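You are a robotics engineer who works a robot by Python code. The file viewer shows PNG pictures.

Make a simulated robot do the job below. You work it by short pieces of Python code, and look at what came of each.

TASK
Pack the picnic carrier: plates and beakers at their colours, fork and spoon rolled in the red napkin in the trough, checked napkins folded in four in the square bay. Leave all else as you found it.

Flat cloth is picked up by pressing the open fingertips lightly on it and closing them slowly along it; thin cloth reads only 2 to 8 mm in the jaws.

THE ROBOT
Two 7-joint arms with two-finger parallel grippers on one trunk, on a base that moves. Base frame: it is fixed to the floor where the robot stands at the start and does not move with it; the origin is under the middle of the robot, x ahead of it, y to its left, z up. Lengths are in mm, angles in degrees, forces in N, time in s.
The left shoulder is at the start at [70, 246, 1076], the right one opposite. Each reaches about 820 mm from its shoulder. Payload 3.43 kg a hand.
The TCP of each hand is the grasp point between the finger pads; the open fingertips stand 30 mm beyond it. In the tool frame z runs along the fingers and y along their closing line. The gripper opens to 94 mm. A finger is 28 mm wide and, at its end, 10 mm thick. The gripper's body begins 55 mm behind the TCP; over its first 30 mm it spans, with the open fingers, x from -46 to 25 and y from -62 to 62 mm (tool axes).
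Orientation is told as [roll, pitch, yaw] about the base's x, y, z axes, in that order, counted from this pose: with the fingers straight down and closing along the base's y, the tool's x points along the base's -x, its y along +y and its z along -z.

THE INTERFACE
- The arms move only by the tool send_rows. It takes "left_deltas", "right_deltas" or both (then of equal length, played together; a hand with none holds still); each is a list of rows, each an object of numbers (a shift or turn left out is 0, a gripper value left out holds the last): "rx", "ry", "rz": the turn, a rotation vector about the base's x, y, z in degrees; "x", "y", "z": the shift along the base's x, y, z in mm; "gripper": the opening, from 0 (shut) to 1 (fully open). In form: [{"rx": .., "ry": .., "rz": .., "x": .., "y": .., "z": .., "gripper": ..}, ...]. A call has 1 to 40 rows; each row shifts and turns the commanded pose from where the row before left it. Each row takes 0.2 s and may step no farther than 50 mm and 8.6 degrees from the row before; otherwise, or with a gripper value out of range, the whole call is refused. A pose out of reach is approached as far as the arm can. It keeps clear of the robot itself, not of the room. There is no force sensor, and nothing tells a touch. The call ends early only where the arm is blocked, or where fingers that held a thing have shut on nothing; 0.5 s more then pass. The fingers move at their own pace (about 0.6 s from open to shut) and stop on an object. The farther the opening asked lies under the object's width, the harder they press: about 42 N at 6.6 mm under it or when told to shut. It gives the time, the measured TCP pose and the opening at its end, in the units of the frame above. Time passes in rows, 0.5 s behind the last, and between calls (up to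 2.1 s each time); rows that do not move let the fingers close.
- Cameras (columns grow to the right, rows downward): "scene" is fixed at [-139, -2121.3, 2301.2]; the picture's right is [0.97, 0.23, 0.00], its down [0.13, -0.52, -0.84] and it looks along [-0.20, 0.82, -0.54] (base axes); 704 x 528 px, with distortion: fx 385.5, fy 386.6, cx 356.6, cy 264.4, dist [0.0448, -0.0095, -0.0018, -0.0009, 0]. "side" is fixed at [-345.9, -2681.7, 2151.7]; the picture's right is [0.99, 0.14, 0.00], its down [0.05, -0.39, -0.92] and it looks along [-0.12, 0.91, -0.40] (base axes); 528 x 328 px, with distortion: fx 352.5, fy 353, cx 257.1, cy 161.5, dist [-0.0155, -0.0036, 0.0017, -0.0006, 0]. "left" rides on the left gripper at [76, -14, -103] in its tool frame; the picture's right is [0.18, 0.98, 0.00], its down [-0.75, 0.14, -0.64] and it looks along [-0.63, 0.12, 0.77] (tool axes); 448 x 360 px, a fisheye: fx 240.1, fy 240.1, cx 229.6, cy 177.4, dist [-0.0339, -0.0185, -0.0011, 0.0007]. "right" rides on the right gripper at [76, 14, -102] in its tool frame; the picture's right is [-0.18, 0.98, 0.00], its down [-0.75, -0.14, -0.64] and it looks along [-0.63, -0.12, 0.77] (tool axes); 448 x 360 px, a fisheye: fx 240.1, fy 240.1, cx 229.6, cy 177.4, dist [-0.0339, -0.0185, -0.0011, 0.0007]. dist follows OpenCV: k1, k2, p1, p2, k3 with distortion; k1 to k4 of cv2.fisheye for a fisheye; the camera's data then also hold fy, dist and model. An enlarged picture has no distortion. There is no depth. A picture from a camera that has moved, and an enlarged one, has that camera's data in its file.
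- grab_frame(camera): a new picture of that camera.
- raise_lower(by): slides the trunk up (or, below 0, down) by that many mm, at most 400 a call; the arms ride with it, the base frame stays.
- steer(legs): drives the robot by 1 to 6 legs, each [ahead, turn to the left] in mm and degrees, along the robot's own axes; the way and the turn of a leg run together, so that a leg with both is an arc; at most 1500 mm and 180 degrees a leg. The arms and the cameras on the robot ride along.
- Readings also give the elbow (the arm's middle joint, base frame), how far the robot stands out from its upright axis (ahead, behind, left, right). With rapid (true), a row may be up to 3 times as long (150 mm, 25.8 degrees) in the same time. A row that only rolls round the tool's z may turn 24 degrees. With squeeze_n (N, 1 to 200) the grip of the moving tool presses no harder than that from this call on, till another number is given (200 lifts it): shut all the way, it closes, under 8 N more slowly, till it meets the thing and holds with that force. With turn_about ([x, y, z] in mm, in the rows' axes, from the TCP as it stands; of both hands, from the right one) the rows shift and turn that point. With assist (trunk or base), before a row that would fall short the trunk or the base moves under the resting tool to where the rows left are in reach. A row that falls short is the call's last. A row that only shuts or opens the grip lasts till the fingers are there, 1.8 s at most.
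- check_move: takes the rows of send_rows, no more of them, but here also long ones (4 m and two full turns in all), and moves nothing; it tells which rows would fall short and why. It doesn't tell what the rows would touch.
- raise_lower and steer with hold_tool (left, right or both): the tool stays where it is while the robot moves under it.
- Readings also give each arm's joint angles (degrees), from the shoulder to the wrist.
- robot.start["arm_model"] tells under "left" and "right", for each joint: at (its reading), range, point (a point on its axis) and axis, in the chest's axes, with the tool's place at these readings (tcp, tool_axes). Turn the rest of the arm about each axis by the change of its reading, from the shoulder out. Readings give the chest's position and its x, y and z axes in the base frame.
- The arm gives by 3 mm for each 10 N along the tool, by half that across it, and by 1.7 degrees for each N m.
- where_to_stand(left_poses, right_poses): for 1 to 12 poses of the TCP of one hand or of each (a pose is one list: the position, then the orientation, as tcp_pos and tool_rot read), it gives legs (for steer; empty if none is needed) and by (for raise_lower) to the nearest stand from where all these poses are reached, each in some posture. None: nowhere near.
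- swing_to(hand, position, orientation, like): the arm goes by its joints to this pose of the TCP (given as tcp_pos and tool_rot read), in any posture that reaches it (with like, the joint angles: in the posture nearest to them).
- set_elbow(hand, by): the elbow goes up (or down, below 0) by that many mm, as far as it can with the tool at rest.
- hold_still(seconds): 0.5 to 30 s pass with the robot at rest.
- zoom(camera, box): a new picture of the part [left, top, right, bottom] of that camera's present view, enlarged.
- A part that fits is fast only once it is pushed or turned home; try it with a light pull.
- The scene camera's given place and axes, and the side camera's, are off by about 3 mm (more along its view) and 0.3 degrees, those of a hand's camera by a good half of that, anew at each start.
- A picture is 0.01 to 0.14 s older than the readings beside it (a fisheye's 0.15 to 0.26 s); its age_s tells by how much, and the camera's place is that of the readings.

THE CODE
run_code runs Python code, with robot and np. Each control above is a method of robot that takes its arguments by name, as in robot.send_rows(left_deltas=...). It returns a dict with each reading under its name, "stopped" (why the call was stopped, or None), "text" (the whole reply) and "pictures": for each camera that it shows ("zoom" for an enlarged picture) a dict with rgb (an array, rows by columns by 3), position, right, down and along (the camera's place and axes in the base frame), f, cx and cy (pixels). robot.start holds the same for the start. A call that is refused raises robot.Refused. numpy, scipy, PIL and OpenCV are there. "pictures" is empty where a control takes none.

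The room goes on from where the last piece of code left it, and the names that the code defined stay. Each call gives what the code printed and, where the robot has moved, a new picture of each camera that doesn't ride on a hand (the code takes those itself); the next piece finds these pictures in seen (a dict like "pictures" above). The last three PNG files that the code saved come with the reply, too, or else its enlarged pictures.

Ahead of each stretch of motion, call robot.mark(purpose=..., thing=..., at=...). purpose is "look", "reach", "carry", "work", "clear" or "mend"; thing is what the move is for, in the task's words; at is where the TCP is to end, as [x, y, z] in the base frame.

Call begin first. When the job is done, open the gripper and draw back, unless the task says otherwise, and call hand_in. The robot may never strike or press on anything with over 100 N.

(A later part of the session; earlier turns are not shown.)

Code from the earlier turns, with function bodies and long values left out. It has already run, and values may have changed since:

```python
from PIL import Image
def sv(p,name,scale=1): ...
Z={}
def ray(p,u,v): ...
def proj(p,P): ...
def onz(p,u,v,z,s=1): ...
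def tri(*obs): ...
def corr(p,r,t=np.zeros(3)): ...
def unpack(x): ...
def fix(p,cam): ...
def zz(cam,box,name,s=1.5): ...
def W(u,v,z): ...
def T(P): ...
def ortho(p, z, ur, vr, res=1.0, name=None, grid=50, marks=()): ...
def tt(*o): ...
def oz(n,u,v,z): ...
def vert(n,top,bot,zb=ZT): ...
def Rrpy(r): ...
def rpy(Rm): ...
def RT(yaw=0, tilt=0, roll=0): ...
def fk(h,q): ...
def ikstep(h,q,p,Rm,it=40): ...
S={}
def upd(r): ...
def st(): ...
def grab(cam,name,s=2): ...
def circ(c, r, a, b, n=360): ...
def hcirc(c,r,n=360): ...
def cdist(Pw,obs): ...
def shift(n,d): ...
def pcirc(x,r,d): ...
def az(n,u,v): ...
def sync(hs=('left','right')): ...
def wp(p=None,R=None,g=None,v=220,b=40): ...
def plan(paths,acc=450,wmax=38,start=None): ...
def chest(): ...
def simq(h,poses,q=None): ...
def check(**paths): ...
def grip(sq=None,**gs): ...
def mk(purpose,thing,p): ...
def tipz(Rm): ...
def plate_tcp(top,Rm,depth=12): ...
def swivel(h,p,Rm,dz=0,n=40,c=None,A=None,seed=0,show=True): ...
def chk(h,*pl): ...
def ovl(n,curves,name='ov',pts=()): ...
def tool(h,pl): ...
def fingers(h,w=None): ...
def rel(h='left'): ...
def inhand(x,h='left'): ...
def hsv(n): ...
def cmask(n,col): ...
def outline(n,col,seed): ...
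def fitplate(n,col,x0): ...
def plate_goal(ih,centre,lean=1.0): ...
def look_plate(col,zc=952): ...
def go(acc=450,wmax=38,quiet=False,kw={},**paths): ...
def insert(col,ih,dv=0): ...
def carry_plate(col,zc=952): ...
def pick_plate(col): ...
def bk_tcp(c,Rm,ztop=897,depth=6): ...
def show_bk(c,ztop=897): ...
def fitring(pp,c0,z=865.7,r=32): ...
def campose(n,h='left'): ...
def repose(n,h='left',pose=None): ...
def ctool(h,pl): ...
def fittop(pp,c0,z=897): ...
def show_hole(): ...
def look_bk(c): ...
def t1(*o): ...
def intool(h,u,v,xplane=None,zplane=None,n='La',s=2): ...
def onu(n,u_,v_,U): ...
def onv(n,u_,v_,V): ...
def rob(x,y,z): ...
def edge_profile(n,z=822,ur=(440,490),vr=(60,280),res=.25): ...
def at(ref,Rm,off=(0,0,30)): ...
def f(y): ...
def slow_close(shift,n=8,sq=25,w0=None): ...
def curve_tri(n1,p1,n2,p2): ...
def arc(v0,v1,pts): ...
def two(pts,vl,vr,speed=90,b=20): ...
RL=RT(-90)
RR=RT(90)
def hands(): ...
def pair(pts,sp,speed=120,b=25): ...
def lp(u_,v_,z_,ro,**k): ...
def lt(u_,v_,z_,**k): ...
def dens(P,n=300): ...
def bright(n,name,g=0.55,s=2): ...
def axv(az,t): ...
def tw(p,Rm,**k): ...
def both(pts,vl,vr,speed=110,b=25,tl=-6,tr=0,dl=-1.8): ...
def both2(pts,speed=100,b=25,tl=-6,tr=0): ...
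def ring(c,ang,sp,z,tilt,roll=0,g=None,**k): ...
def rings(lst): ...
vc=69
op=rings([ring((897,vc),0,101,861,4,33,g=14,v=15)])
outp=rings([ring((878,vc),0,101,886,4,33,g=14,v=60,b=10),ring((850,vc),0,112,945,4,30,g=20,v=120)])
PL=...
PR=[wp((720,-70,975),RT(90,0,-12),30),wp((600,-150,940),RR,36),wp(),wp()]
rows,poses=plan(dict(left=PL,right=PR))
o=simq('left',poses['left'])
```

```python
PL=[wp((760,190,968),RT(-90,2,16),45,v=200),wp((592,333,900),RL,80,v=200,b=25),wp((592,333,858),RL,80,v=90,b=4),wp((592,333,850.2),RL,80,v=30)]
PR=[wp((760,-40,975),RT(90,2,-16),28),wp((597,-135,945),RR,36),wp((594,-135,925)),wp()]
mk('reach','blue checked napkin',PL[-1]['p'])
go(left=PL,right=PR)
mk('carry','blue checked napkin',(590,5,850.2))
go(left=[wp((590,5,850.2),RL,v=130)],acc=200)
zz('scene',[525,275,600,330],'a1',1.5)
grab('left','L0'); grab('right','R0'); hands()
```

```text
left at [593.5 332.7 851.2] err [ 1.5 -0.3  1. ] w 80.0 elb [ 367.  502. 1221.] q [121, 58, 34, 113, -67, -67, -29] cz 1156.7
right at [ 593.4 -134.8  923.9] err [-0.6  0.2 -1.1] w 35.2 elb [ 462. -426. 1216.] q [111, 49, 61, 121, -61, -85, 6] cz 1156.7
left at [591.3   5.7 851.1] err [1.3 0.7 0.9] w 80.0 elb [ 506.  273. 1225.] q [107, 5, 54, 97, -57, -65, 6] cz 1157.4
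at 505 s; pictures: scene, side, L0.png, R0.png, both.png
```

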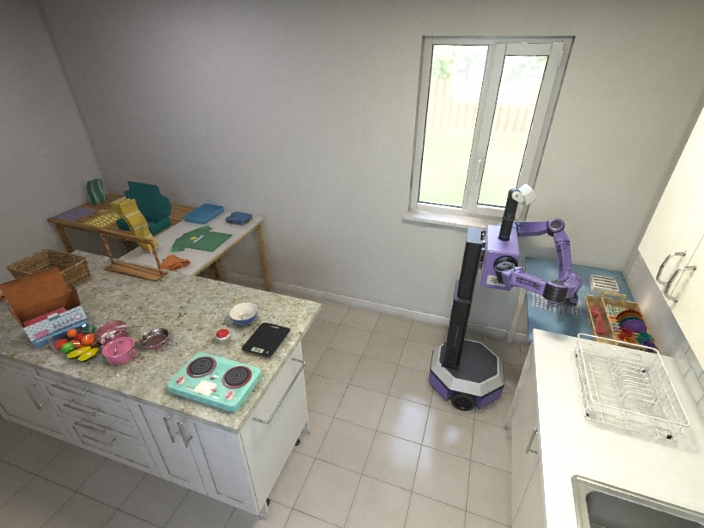

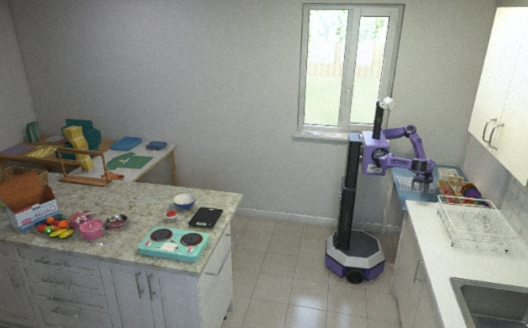

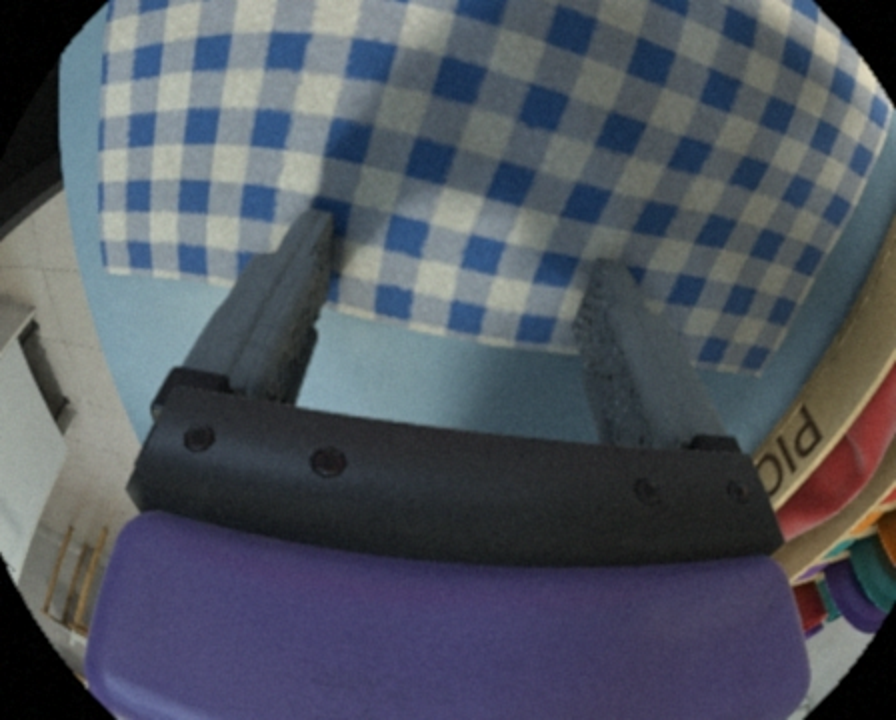

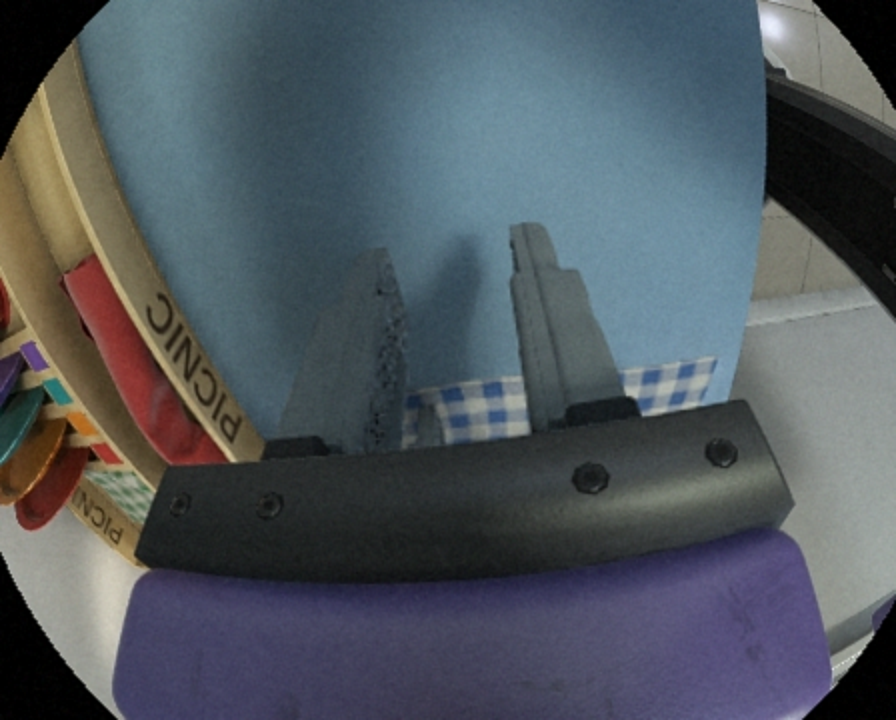

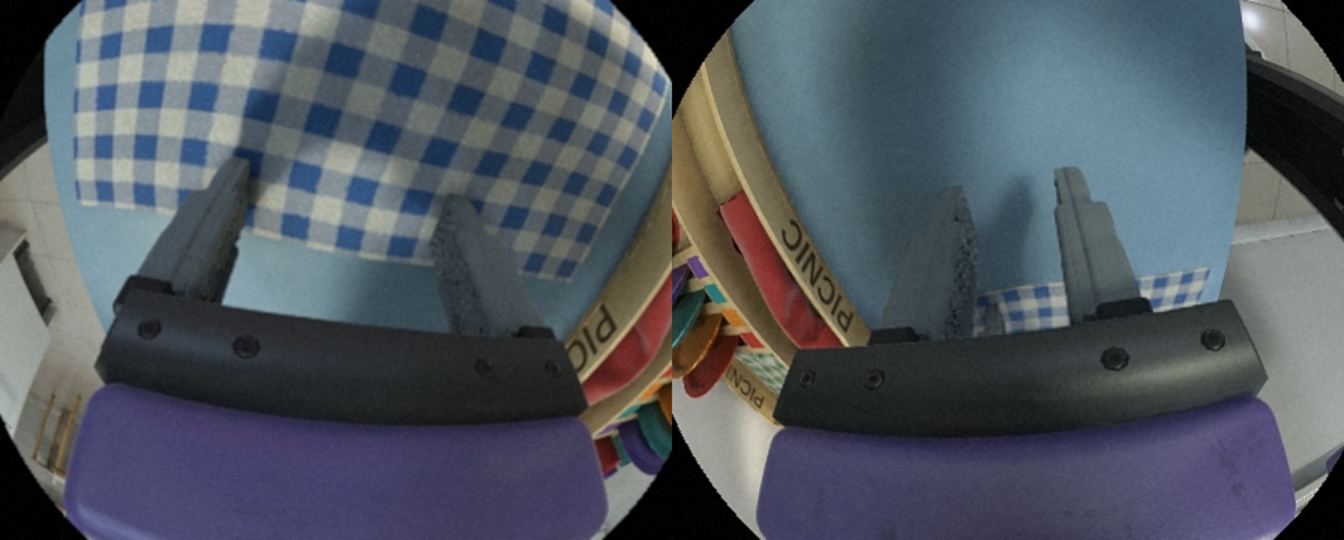

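```python
print(oz('L0',104,271,821),oz('L0',761,377,821))
PL=[wp((590,8,880),RL,70,v=90,b=14),wp((590,150,900),RL,50,v=200,b=40),wp((590,238,890),RL,36,v=160)]
PR=[wp((594,-133,925),RR,36),wp((593,-50,912),RR,36),wp((592,3,890),RR,36)]
mk('reach','blue checked napkin',PL[-1]['p'])
go(left=PL,right=PR)
grab('left','L0'); grab('right','R0')
zz('scene',[522,272,597,322],'a1',1.5)
a=ortho(Z['L0'],821.5,(430,760),(-40,290),0.6,'o1',50); b=ortho(Z['R0'],821.5,(430,760),(-40,290),0.6,'o2',50)
Image.fromarray(np.hstack([np.array(Image.open('o1.png')),np.array(Image.open('o2.png'))])).save('o3.png')
ortho(Z['a1'],821.5,(430,760),(-40,290),0.45,'o4',50)
zz('scene',[522,272,597,322],'a1',1.5); Image.open('o3.png').save('o3.png'); Image.open('o4.png').save('o4.png')
```

```text
[452.6  -8.4 821. ] [732.5 -13.4 821. ]
left at [591.5 237.9 889.3] err [ 1.5 -0.1 -0.7] w 37.1 elb [ 408.  463. 1248.] q [121, 46, 42, 118, -62, -69, -14] cz 1157.1
right at [592.2   2.8 888.9] err [ 0.2 -0.2 -1.1] w 35.2 elb [ 530. -301. 1206.] q [103, 22, 65, 106, -62, -80, 17] cz 1157.1
at 507 s; pictures: scene, side, a1.png, o3.png, o4.png
```

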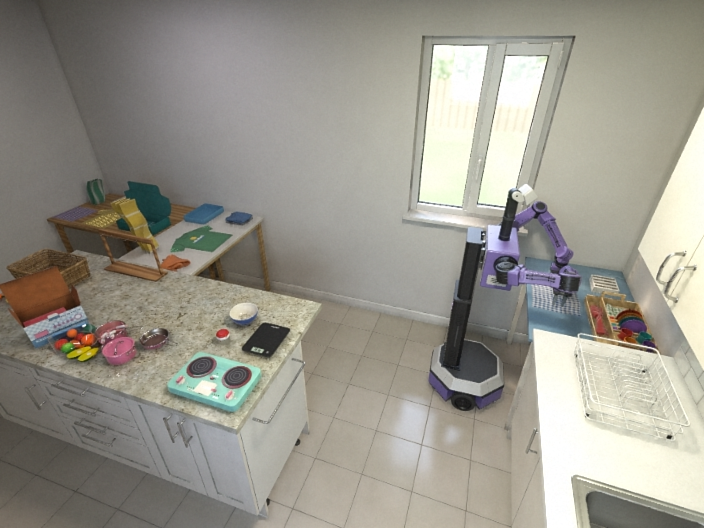

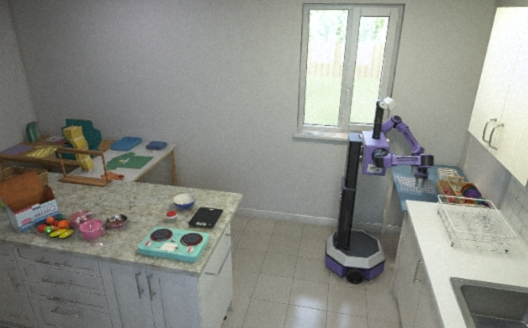

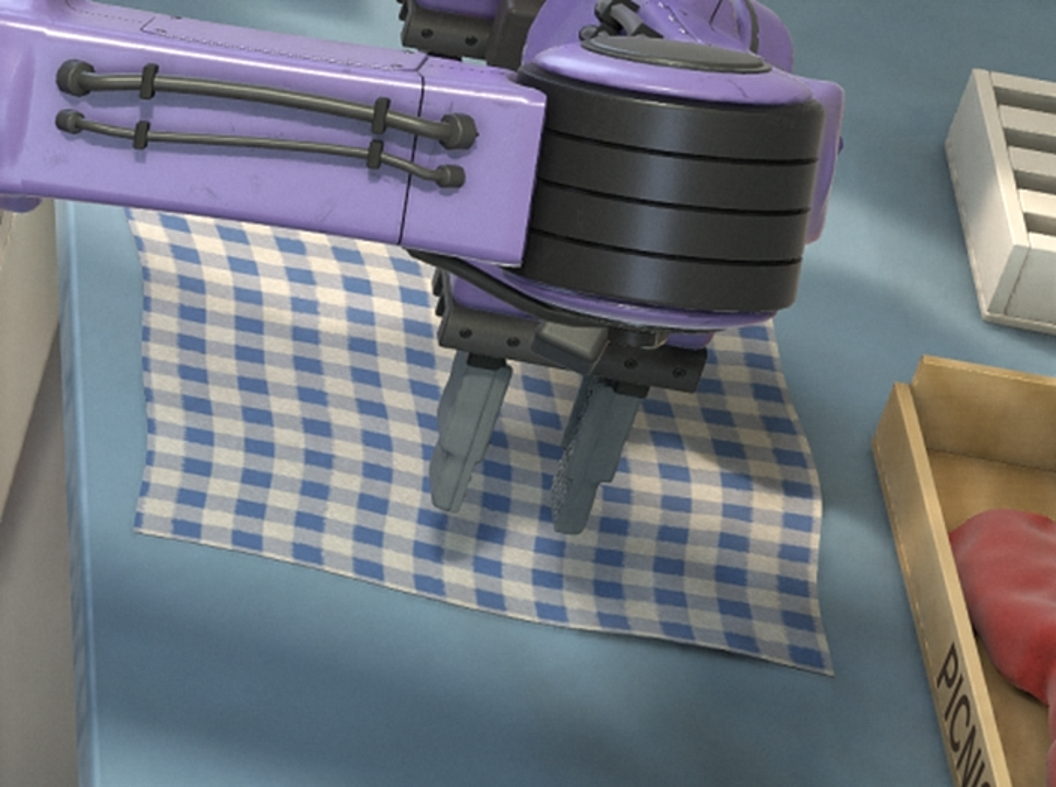

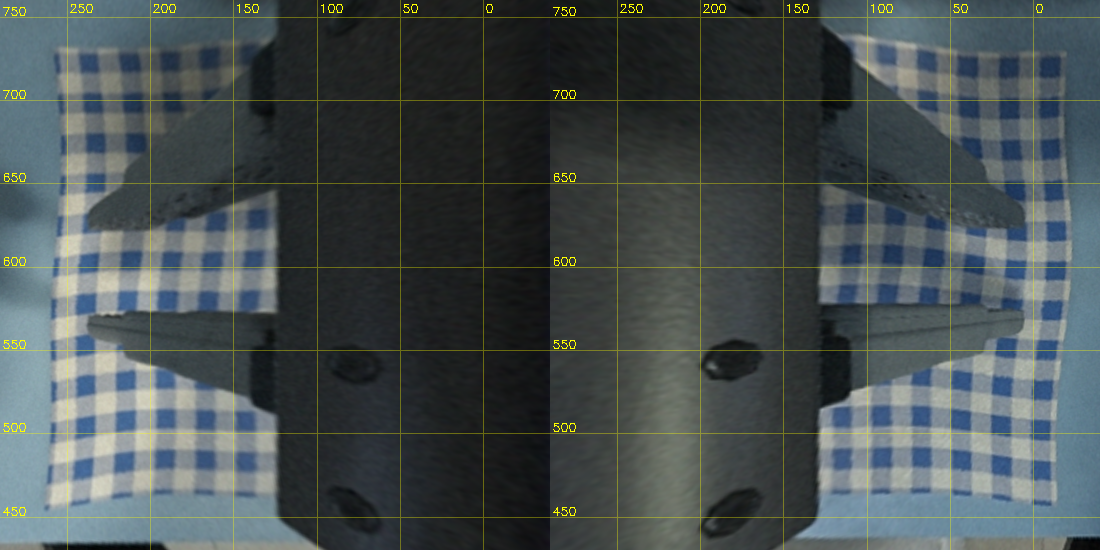

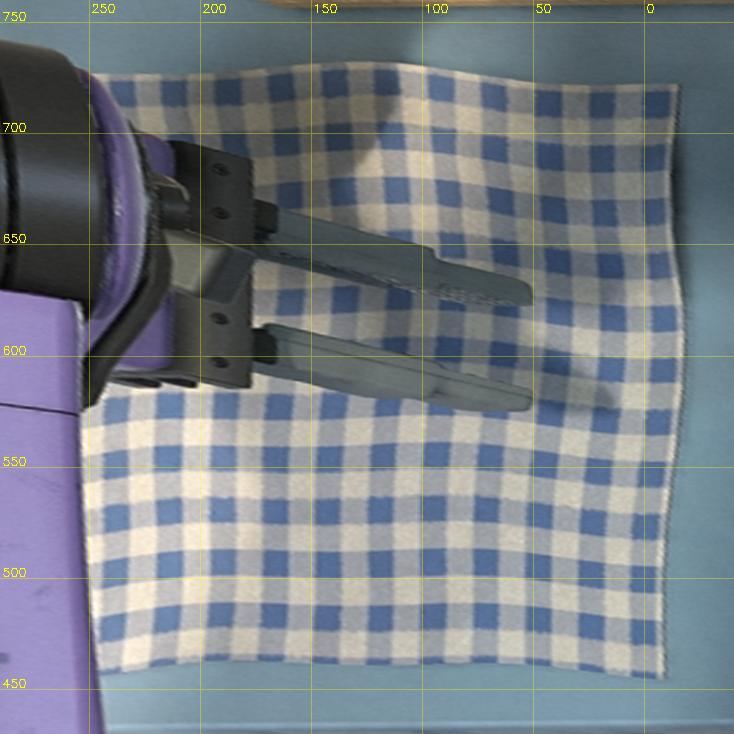

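```python
vb=118
dn=dict(left=[wp((591.6,238,858),RL,36,v=70,b=3),wp((591.6,238,850.2),RL,36,v=25)],right=[wp((592.5,-2,858),RR,36),wp((592.5,-2,850.0),RR,36)])
lift=pair([(596,vb,850,0),(640,vb,950,2),(715,vb,962,5)],240,speed=130,b=30)
layf=pair([(695,vb,940,12),(662,vb,900,24),(628,vb,862,34),(598,vb,837,38)],240)
sec=rings([ring((620,vb),0,230,885,0,25),ring((640,vb),45,170,900,4),ring((644,vb),90,100,872,3),ring((644,vb),90,100,822,3),ring((644,vb),90,100,965,4),ring((680,105),50,101,1005,4,6),ring((770,80),8,101,1016,4,26),ring((870,70),0,101,1012,4,48),ring((1000,70),0,101,1000,4,65)])
P={h:dn[h]+lift[h]+layf[h]+sec[h] for h in dn}
check(**P)
```

```text
left rows 58 qmin [  97.    7.   34.   49. -133.  -81.  -25.] qmax [136.  56.  61. 138. -41. -35.  86.] err 0.2 elbow v 281.0 498.0 z 1177.0
right rows 58 qmin [  85.   -6.   52.   40. -119. -108.  -88.] qmax [113.  23.  84. 124. -41. -43.  61.] err 0.2 elbow v -309.0 -162.0 z 1126.0
every row is in reach
at 507 s; pictures: scene, side
```

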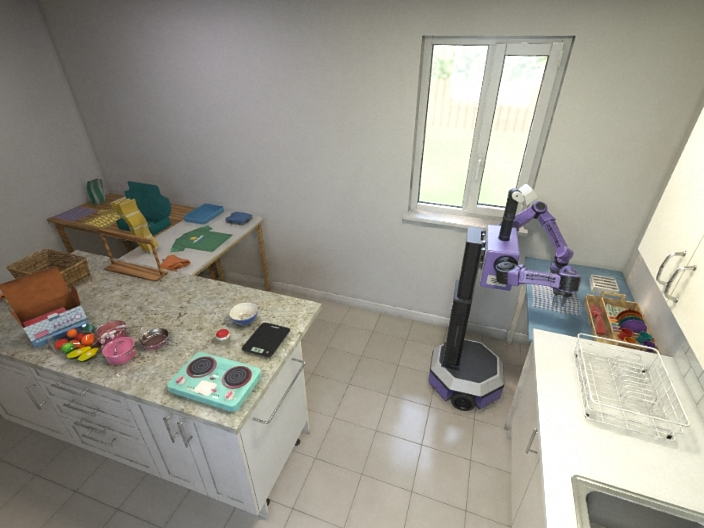

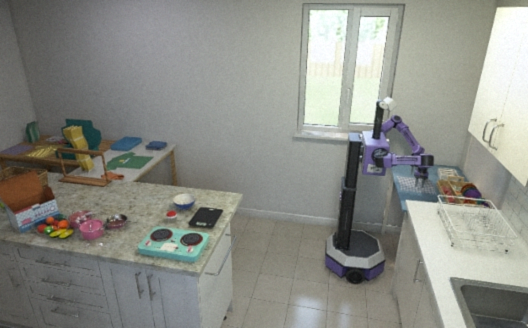

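```python
mk('reach','blue checked napkin',dn['left'][-1]['p'])
go(**dn)
mk('work','blue checked napkin',(715,238,992))
slow_close(dict(left=(0,0,0),right=(0,0,0)),n=7,sq=25)
assert min(S['left_gripper_width'],S['right_gripper_width'])>1.0
lift=pair([(593,vb,850,0),(598,vb,962,0),(718,vb,958,5)],240,speed=130,b=30)
go(**lift)
zz('scene',[550,265,615,320],'a1',1.5)
zz('left',[150,20,310,180],'lb',2)
zz('right',[150,20,310,180],'rb',2)
```

```text
left at [592.7 237.8 851.2] err [ 1.1 -0.2  1. ] w 35.8 elb [ 421.  458. 1228.] q [115, 44, 41, 115, -68, -65, -14] cz 1156.2
right at [592.3  -1.8 851.3] err [-0.2  0.2  1.3] w 34.9 elb [ 534. -299. 1184.] q [98, 21, 63, 105, -67, -76, 16] cz 1156.2
left width 2.2 at [592.8 237.5 851.2] None
right width 1.9 at [591.9  -1.8 851.3] None
left at [715.8 237.7 986.4] err [ 1.7 -0.3 -1.5] w 2.2 elb [ 435.  422. 1270.] q [122, 36, 50, 92, -45, -80, -26] cz 1155.8
right at [715.1  -2.  986.4] err [-0.3  0.  -1.5] w 1.9 elb [ 527. -287. 1230.] q [107, 19, 71, 84, -49, -92, 2] cz 1155.8
at 516 s; pictures: scene, side, a1.png, lb.png, rb.png
```

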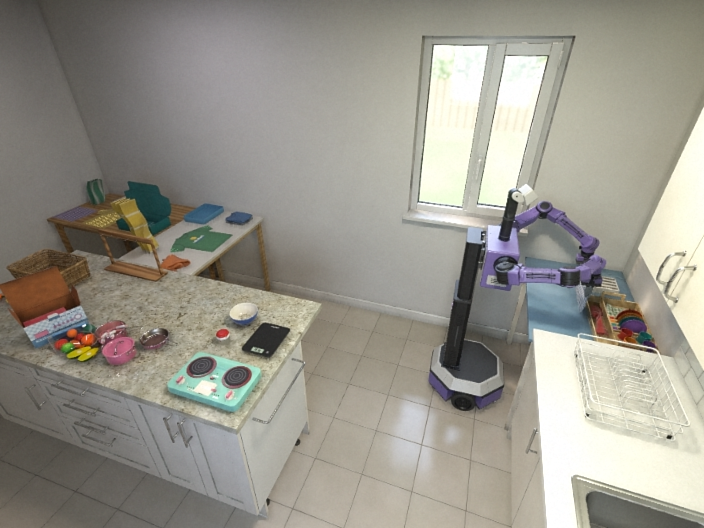

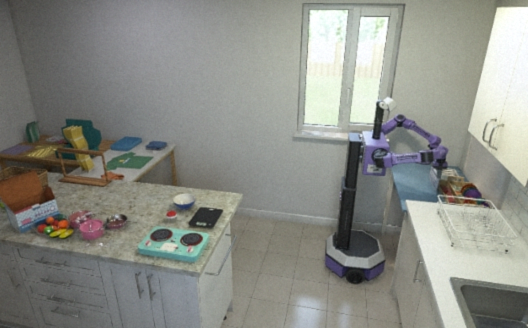

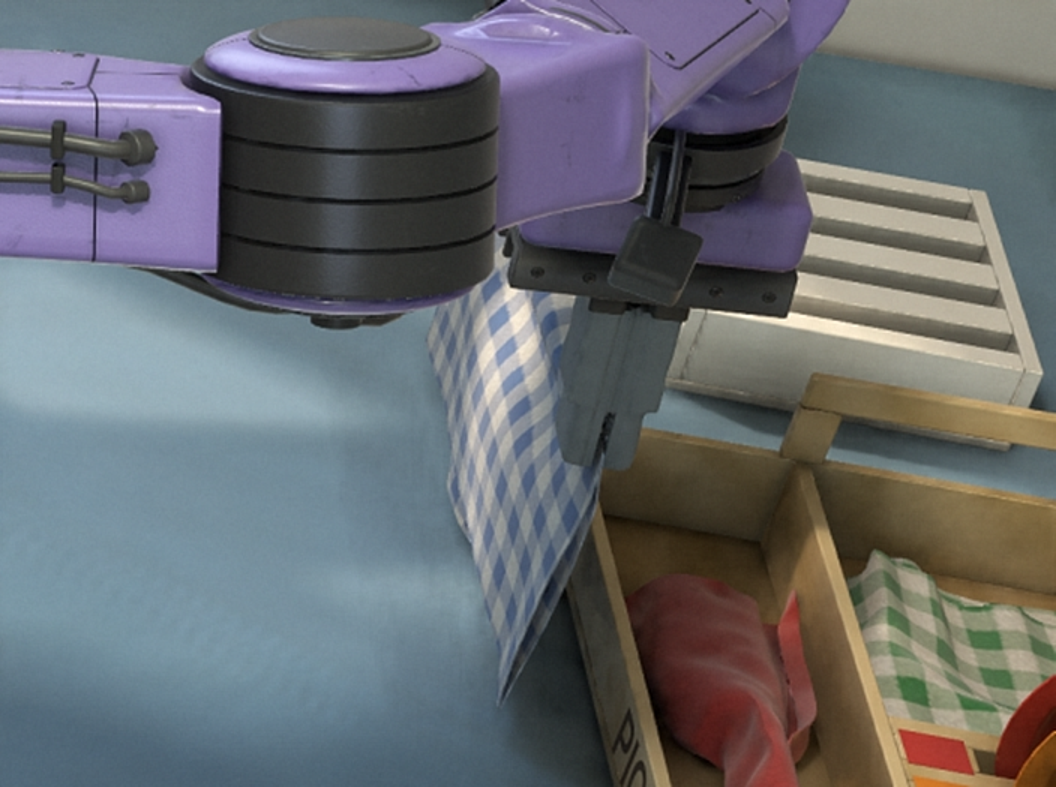

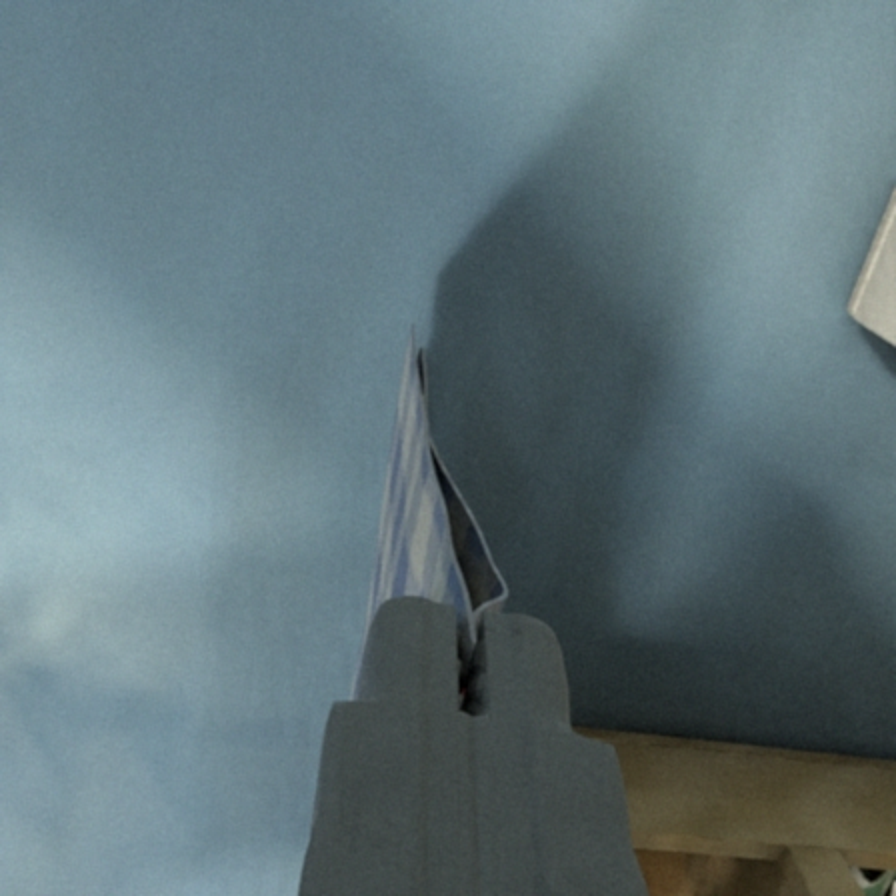

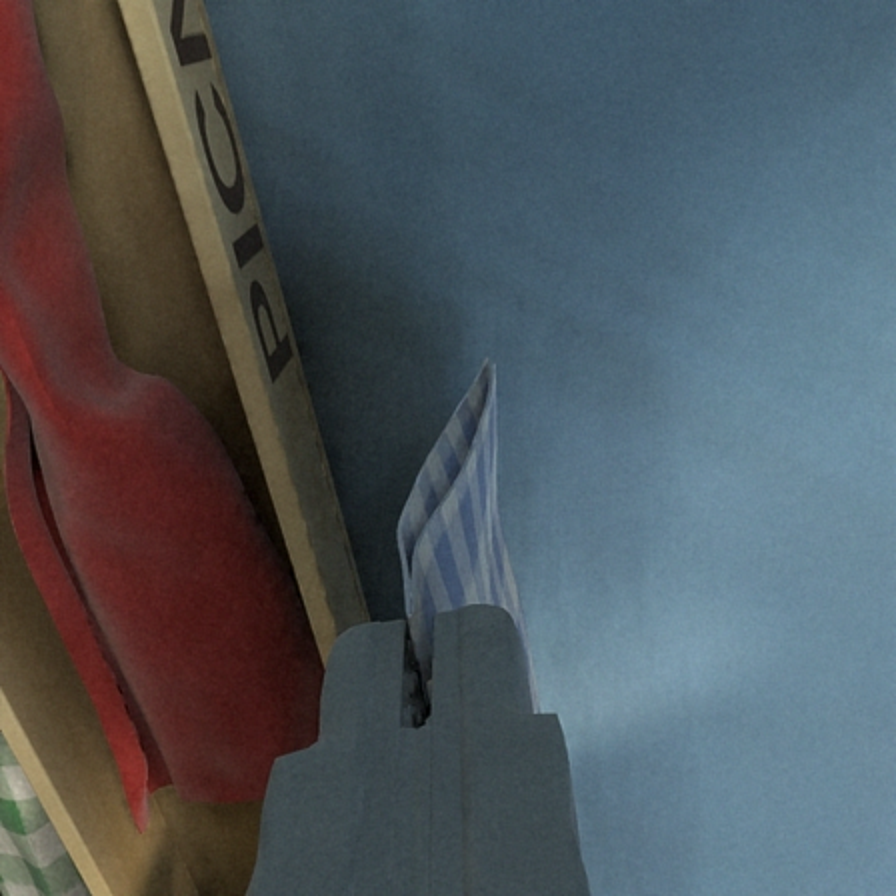

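```python
zz('left',[150,20,310,180],'lb',2)
zz('right',[150,20,310,180],'rb',2)
zz('scene',[550,265,615,320],'a1',1.5)
print(tt(('rb',489,358),('a1',499,706)),tt(('lb',413,325),('a1',428,345)))
```

```text
(array([715., -17., 838.]), [1.7, 1.7]) (array([718., 261., 832.]), [0.6, 0.6])
at 516 s; pictures: lb.png, rb.png, a1.png
```

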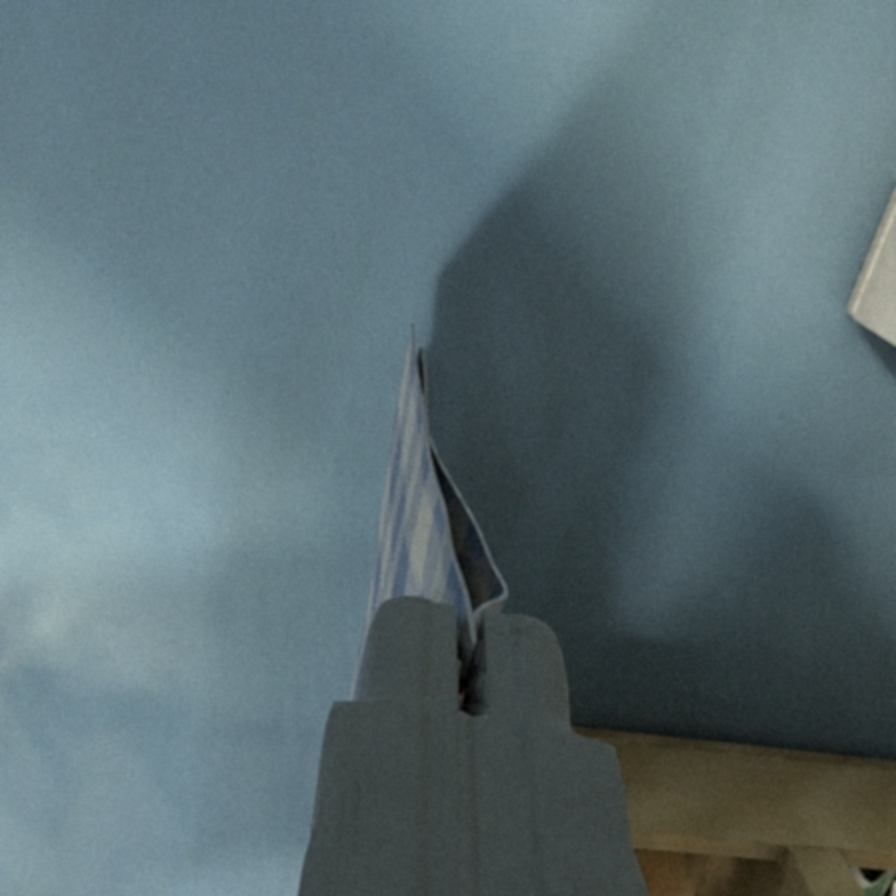

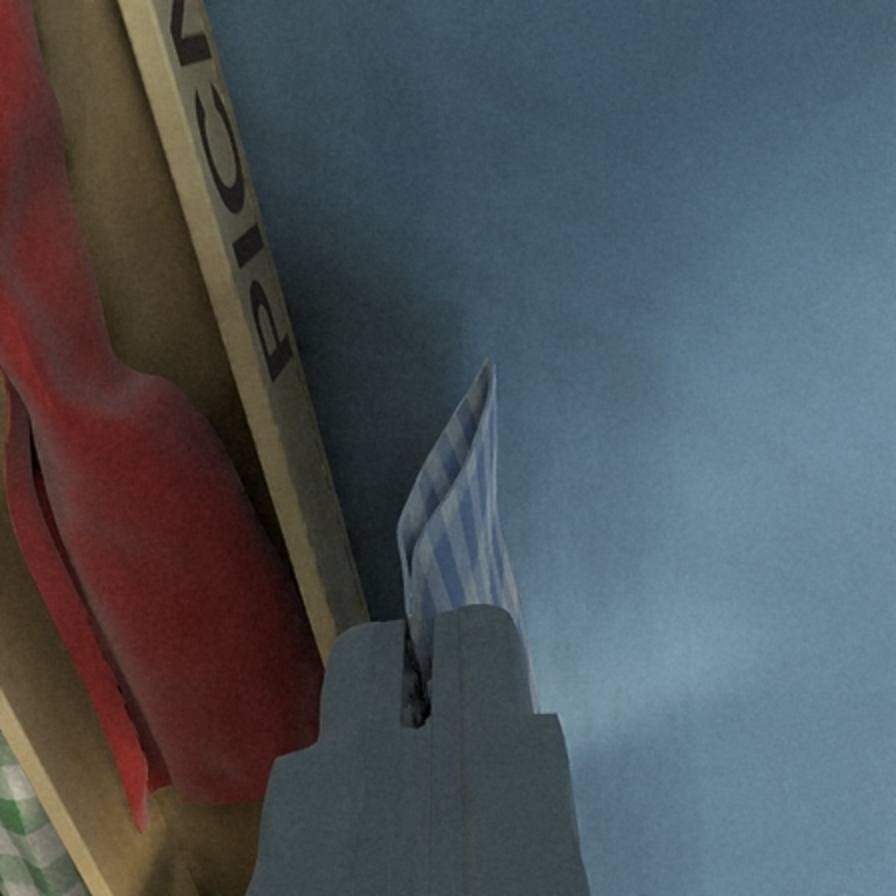

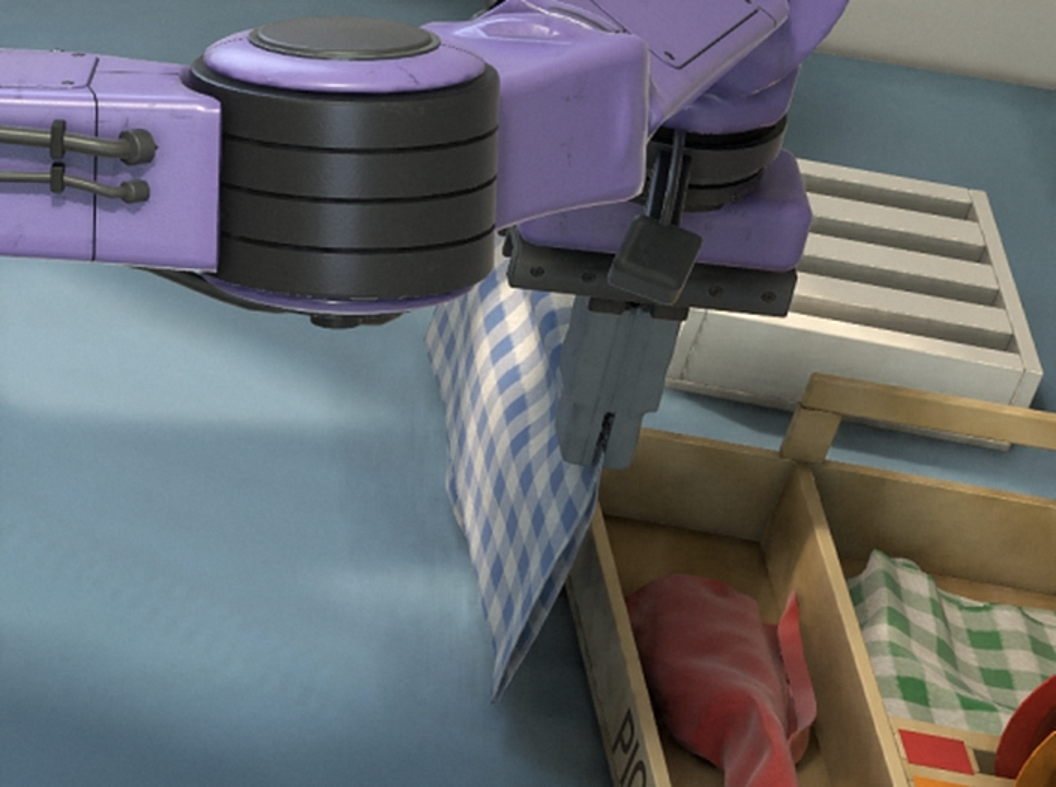

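```python
layf=pair([(716,vb,949,6),(688,vb,937,13),(654,vb,908,22),(618,vb,866,30),(590,vb,837,32)],240,speed=120,b=12)
mk('work','blue checked napkin',layf['left'][-1]['p'])
go(**layf)
zz('scene',[535,272,595,320],'a1',1.5)
zz('left',[190,60,380,220],'lb',2)
zz('right',[70,60,260,220],'rb',2)
```

```text
left at [574.7 237.7 861.6] err [ 1.9 -0.3 -0.8] w 2.2 elb [ 377.  498. 1212.] q [116, 56, 34, 138, -127, -64, 25] cz 1156.7
right at [573.4  -2.1 860.8] err [-0.7 -0.1 -1.6] w 1.9 elb [ 535. -270. 1214.] q [105, 15, 54, 124, -104, -83, 58] cz 1156.7
at 518 s; pictures: scene, side, a1.png, lb.png, rb.png
```

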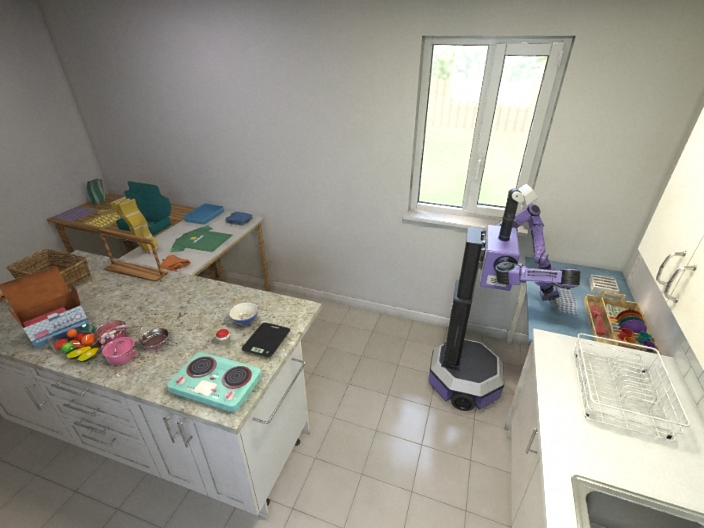

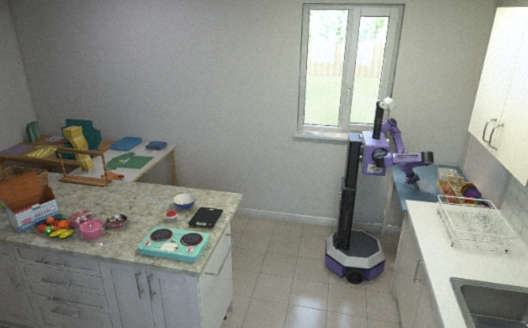

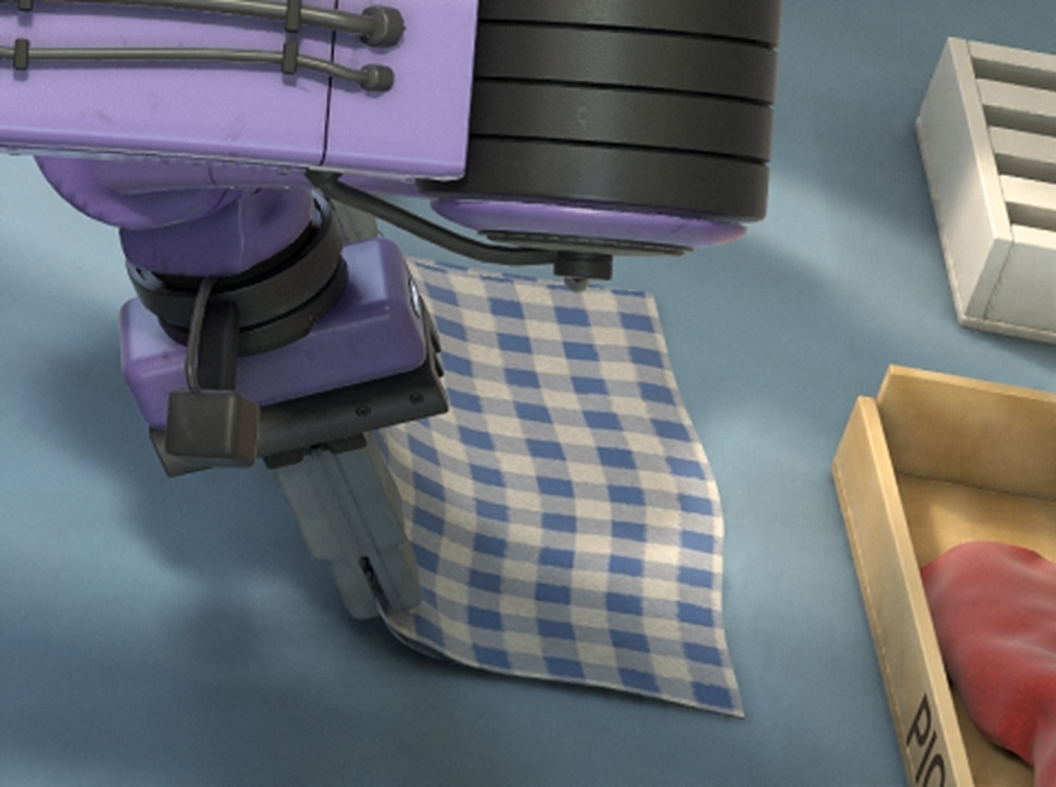

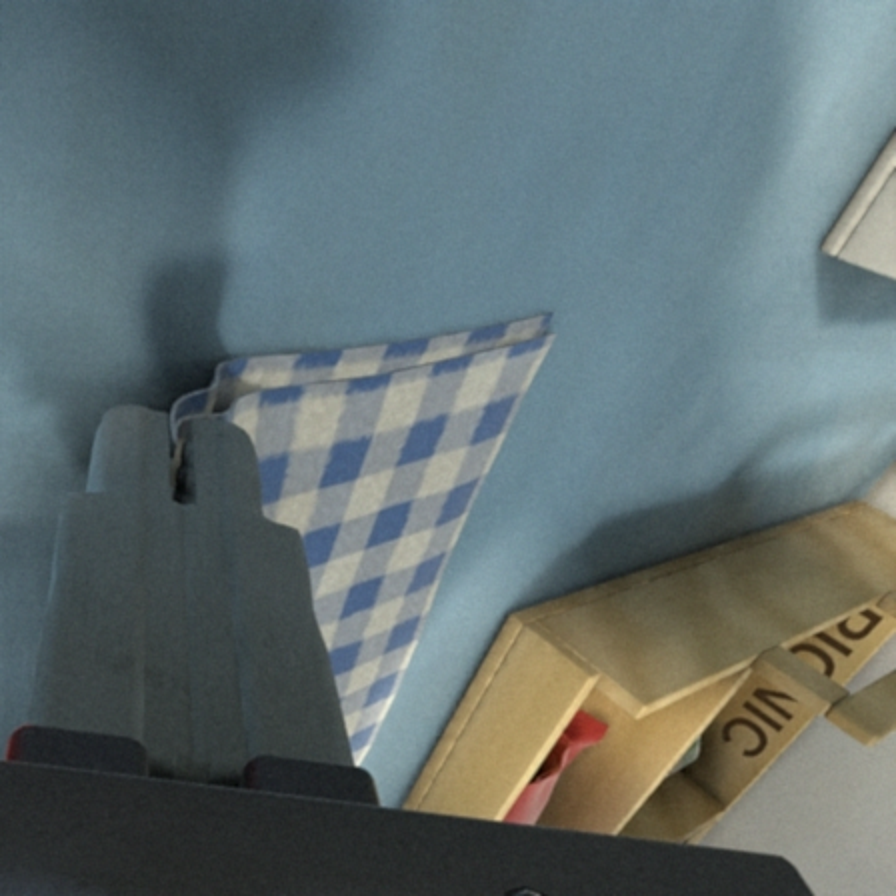

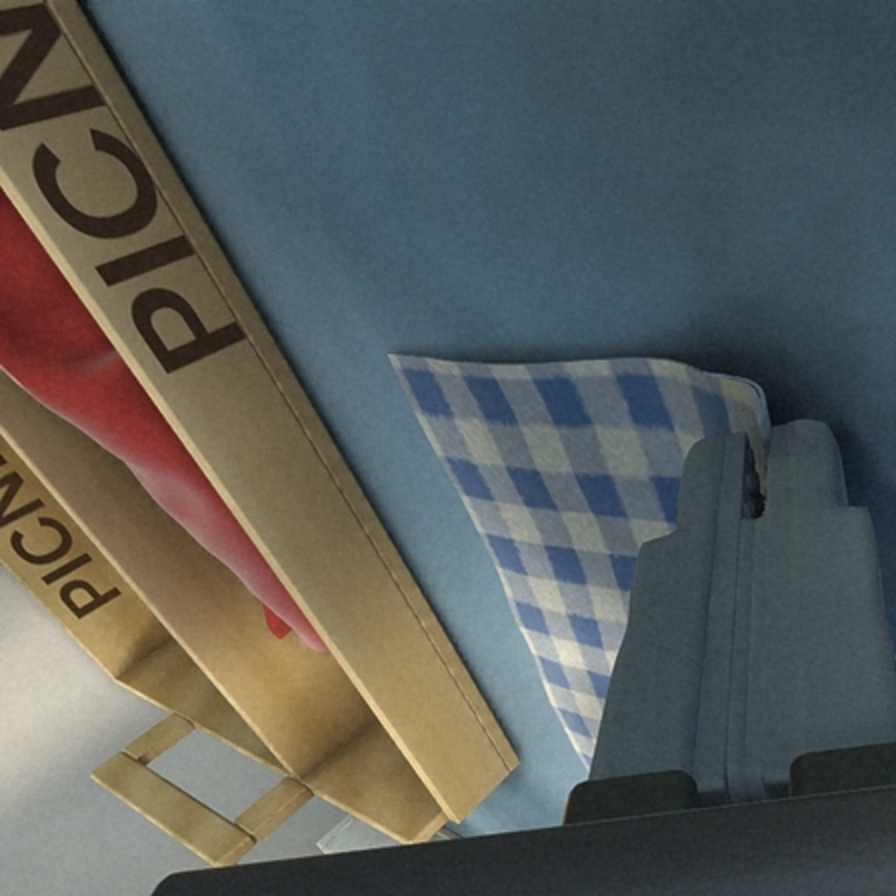

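```python
outp=pair([(579,vb,853,27),(578,vb,885,12)],240,speed=80,b=10)
for h in outp: outp[h][-1]['g']=30
mk('clear','blue checked napkin',outp['left'][-1]['p'])
grip(left=16,right=16)
go(**outp)
zz('scene',[535,272,595,320],'a1',1.5)
zz('left',[150,60,380,230],'lb',2)
zz('right',[70,60,300,230],'rb',2)
```

```text
left width 16.0 at [574.7 237.8 861.4] None
right width 16.0 at [573.4  -2.1 860.5] None
left at [572.3 238.1 913.5] err [ 1.9  0.1 -0.8] w 29.8 elb [ 373.  483. 1263.] q [131, 52, 36, 131, -79, -65, -3] cz 1156.7
right at [571.7  -1.6 913. ] err [-0.   0.4 -1.3] w 30.4 elb [ 521. -307. 1236.] q [109, 23, 63, 119, -74, -79, 32] cz 1156.7
at 520 s; pictures: scene, side, a1.png, lb.png, rb.png
```

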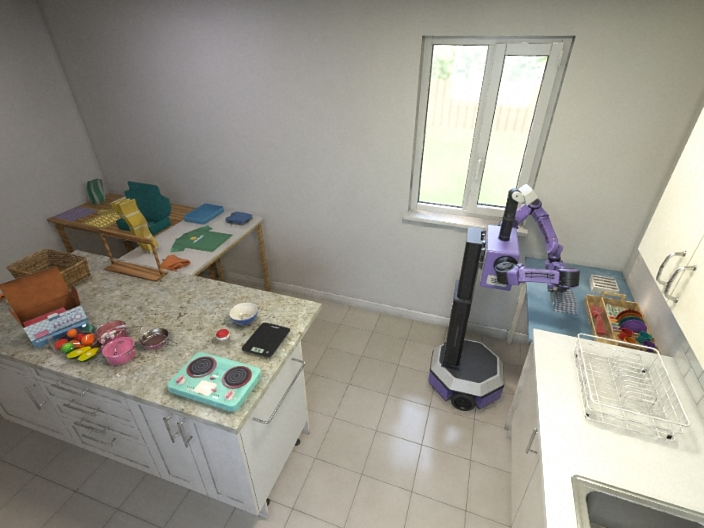

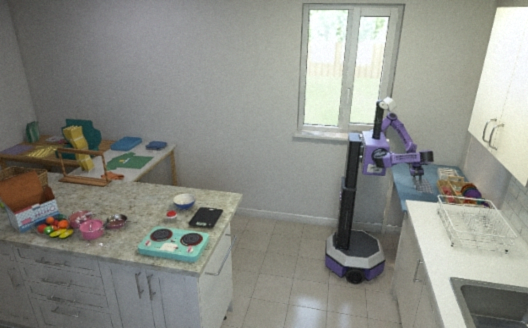

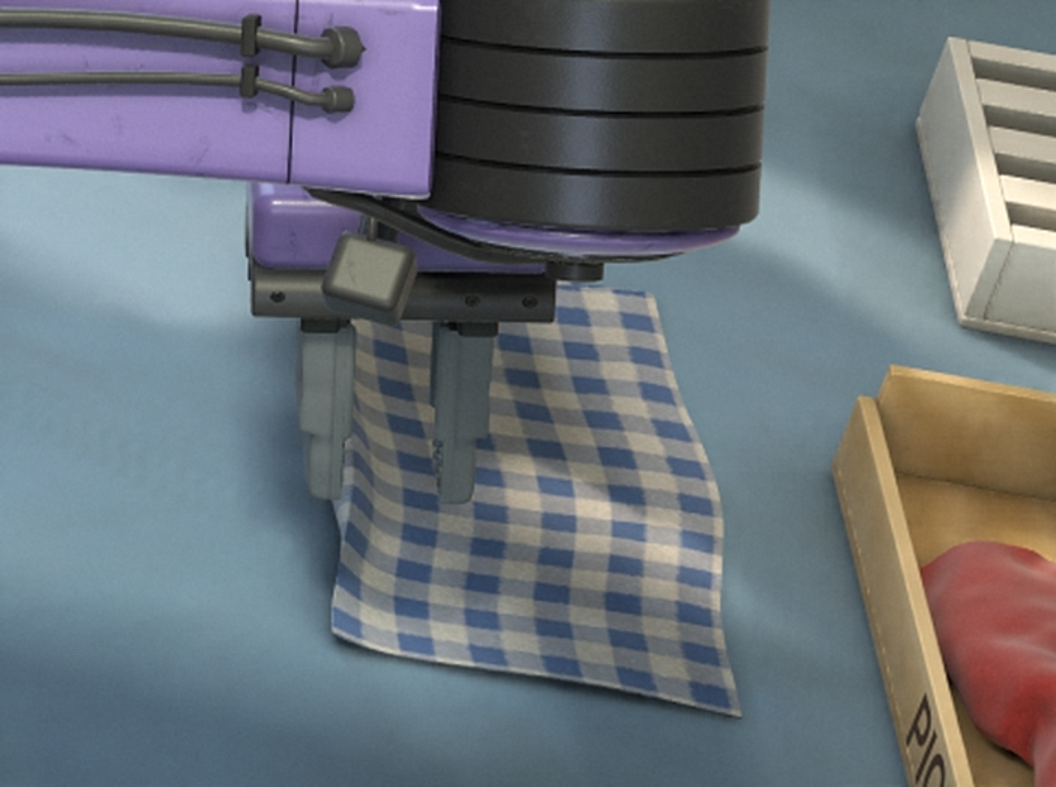

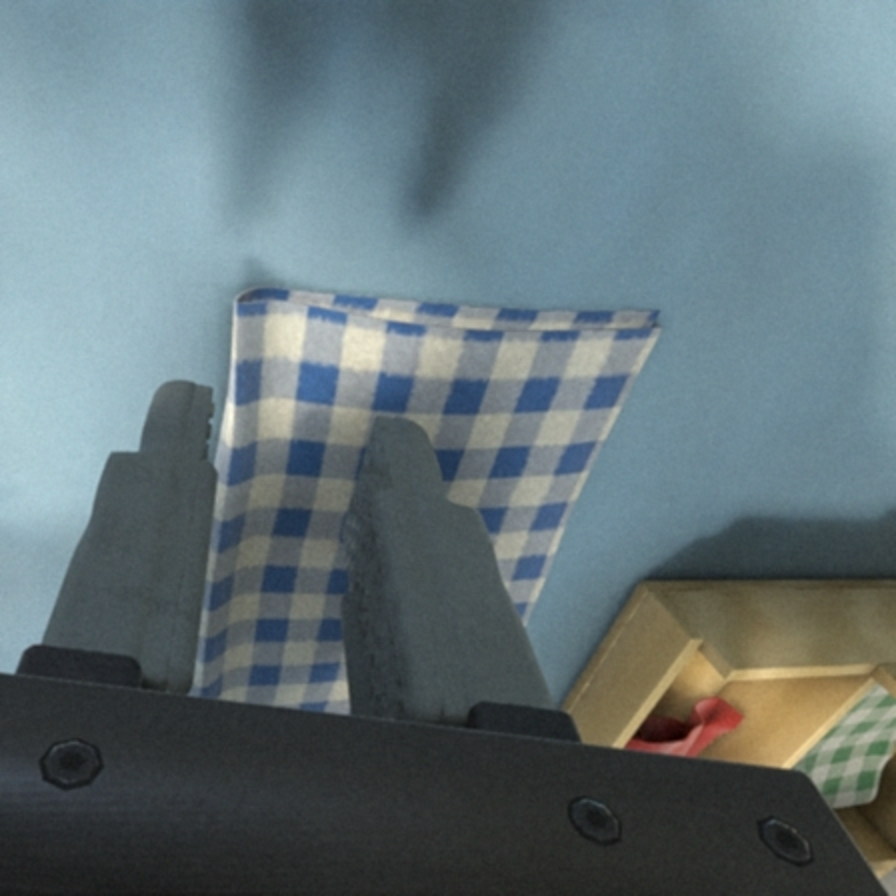

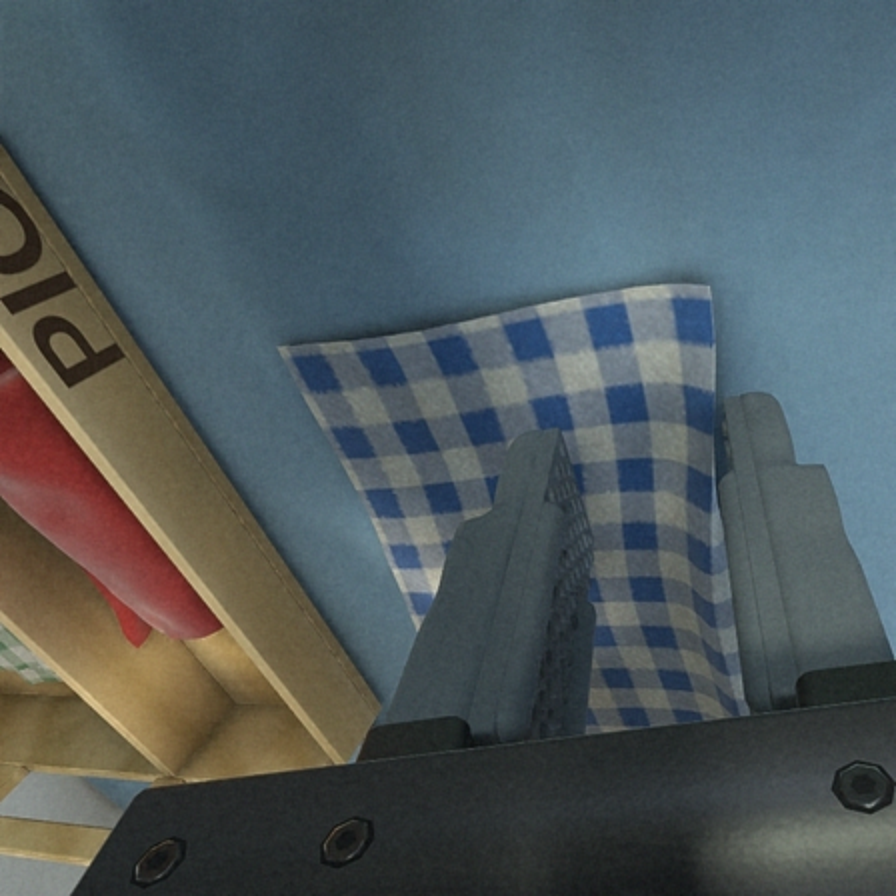

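```python
print('R open',tt(('a1',741,715),('rb',278,347)),'R tube',tt(('a1',332,632),('rb',711,286)))
print('L open',tt(('a1',655,294),('lb',661,327)),oz('lb',659,311,821),'L tube',oz('lb',235,298,826))
ortho(Z['a1'],823,(540,740),(-50,290),0.4,'o1',50)
ortho(Z['rb'],823,(540,740),(-50,290),0.4,'o2',50)
ortho(Z['lb'],823,(540,740),(-50,290),0.4,'o3',50)
```

```text
R open (array([705., -20., 830.]), [1.1, 1.1]) R tube (array([571., -22., 832.]), [1.7, 1.7])
L open (array([706., 259., 824.]), [0.8, 0.8]) [706.1 262.8 821. ] L tube [577.5 253.6 826. ]
at 520 s; pictures: o1.png, o2.png, o3.png
```

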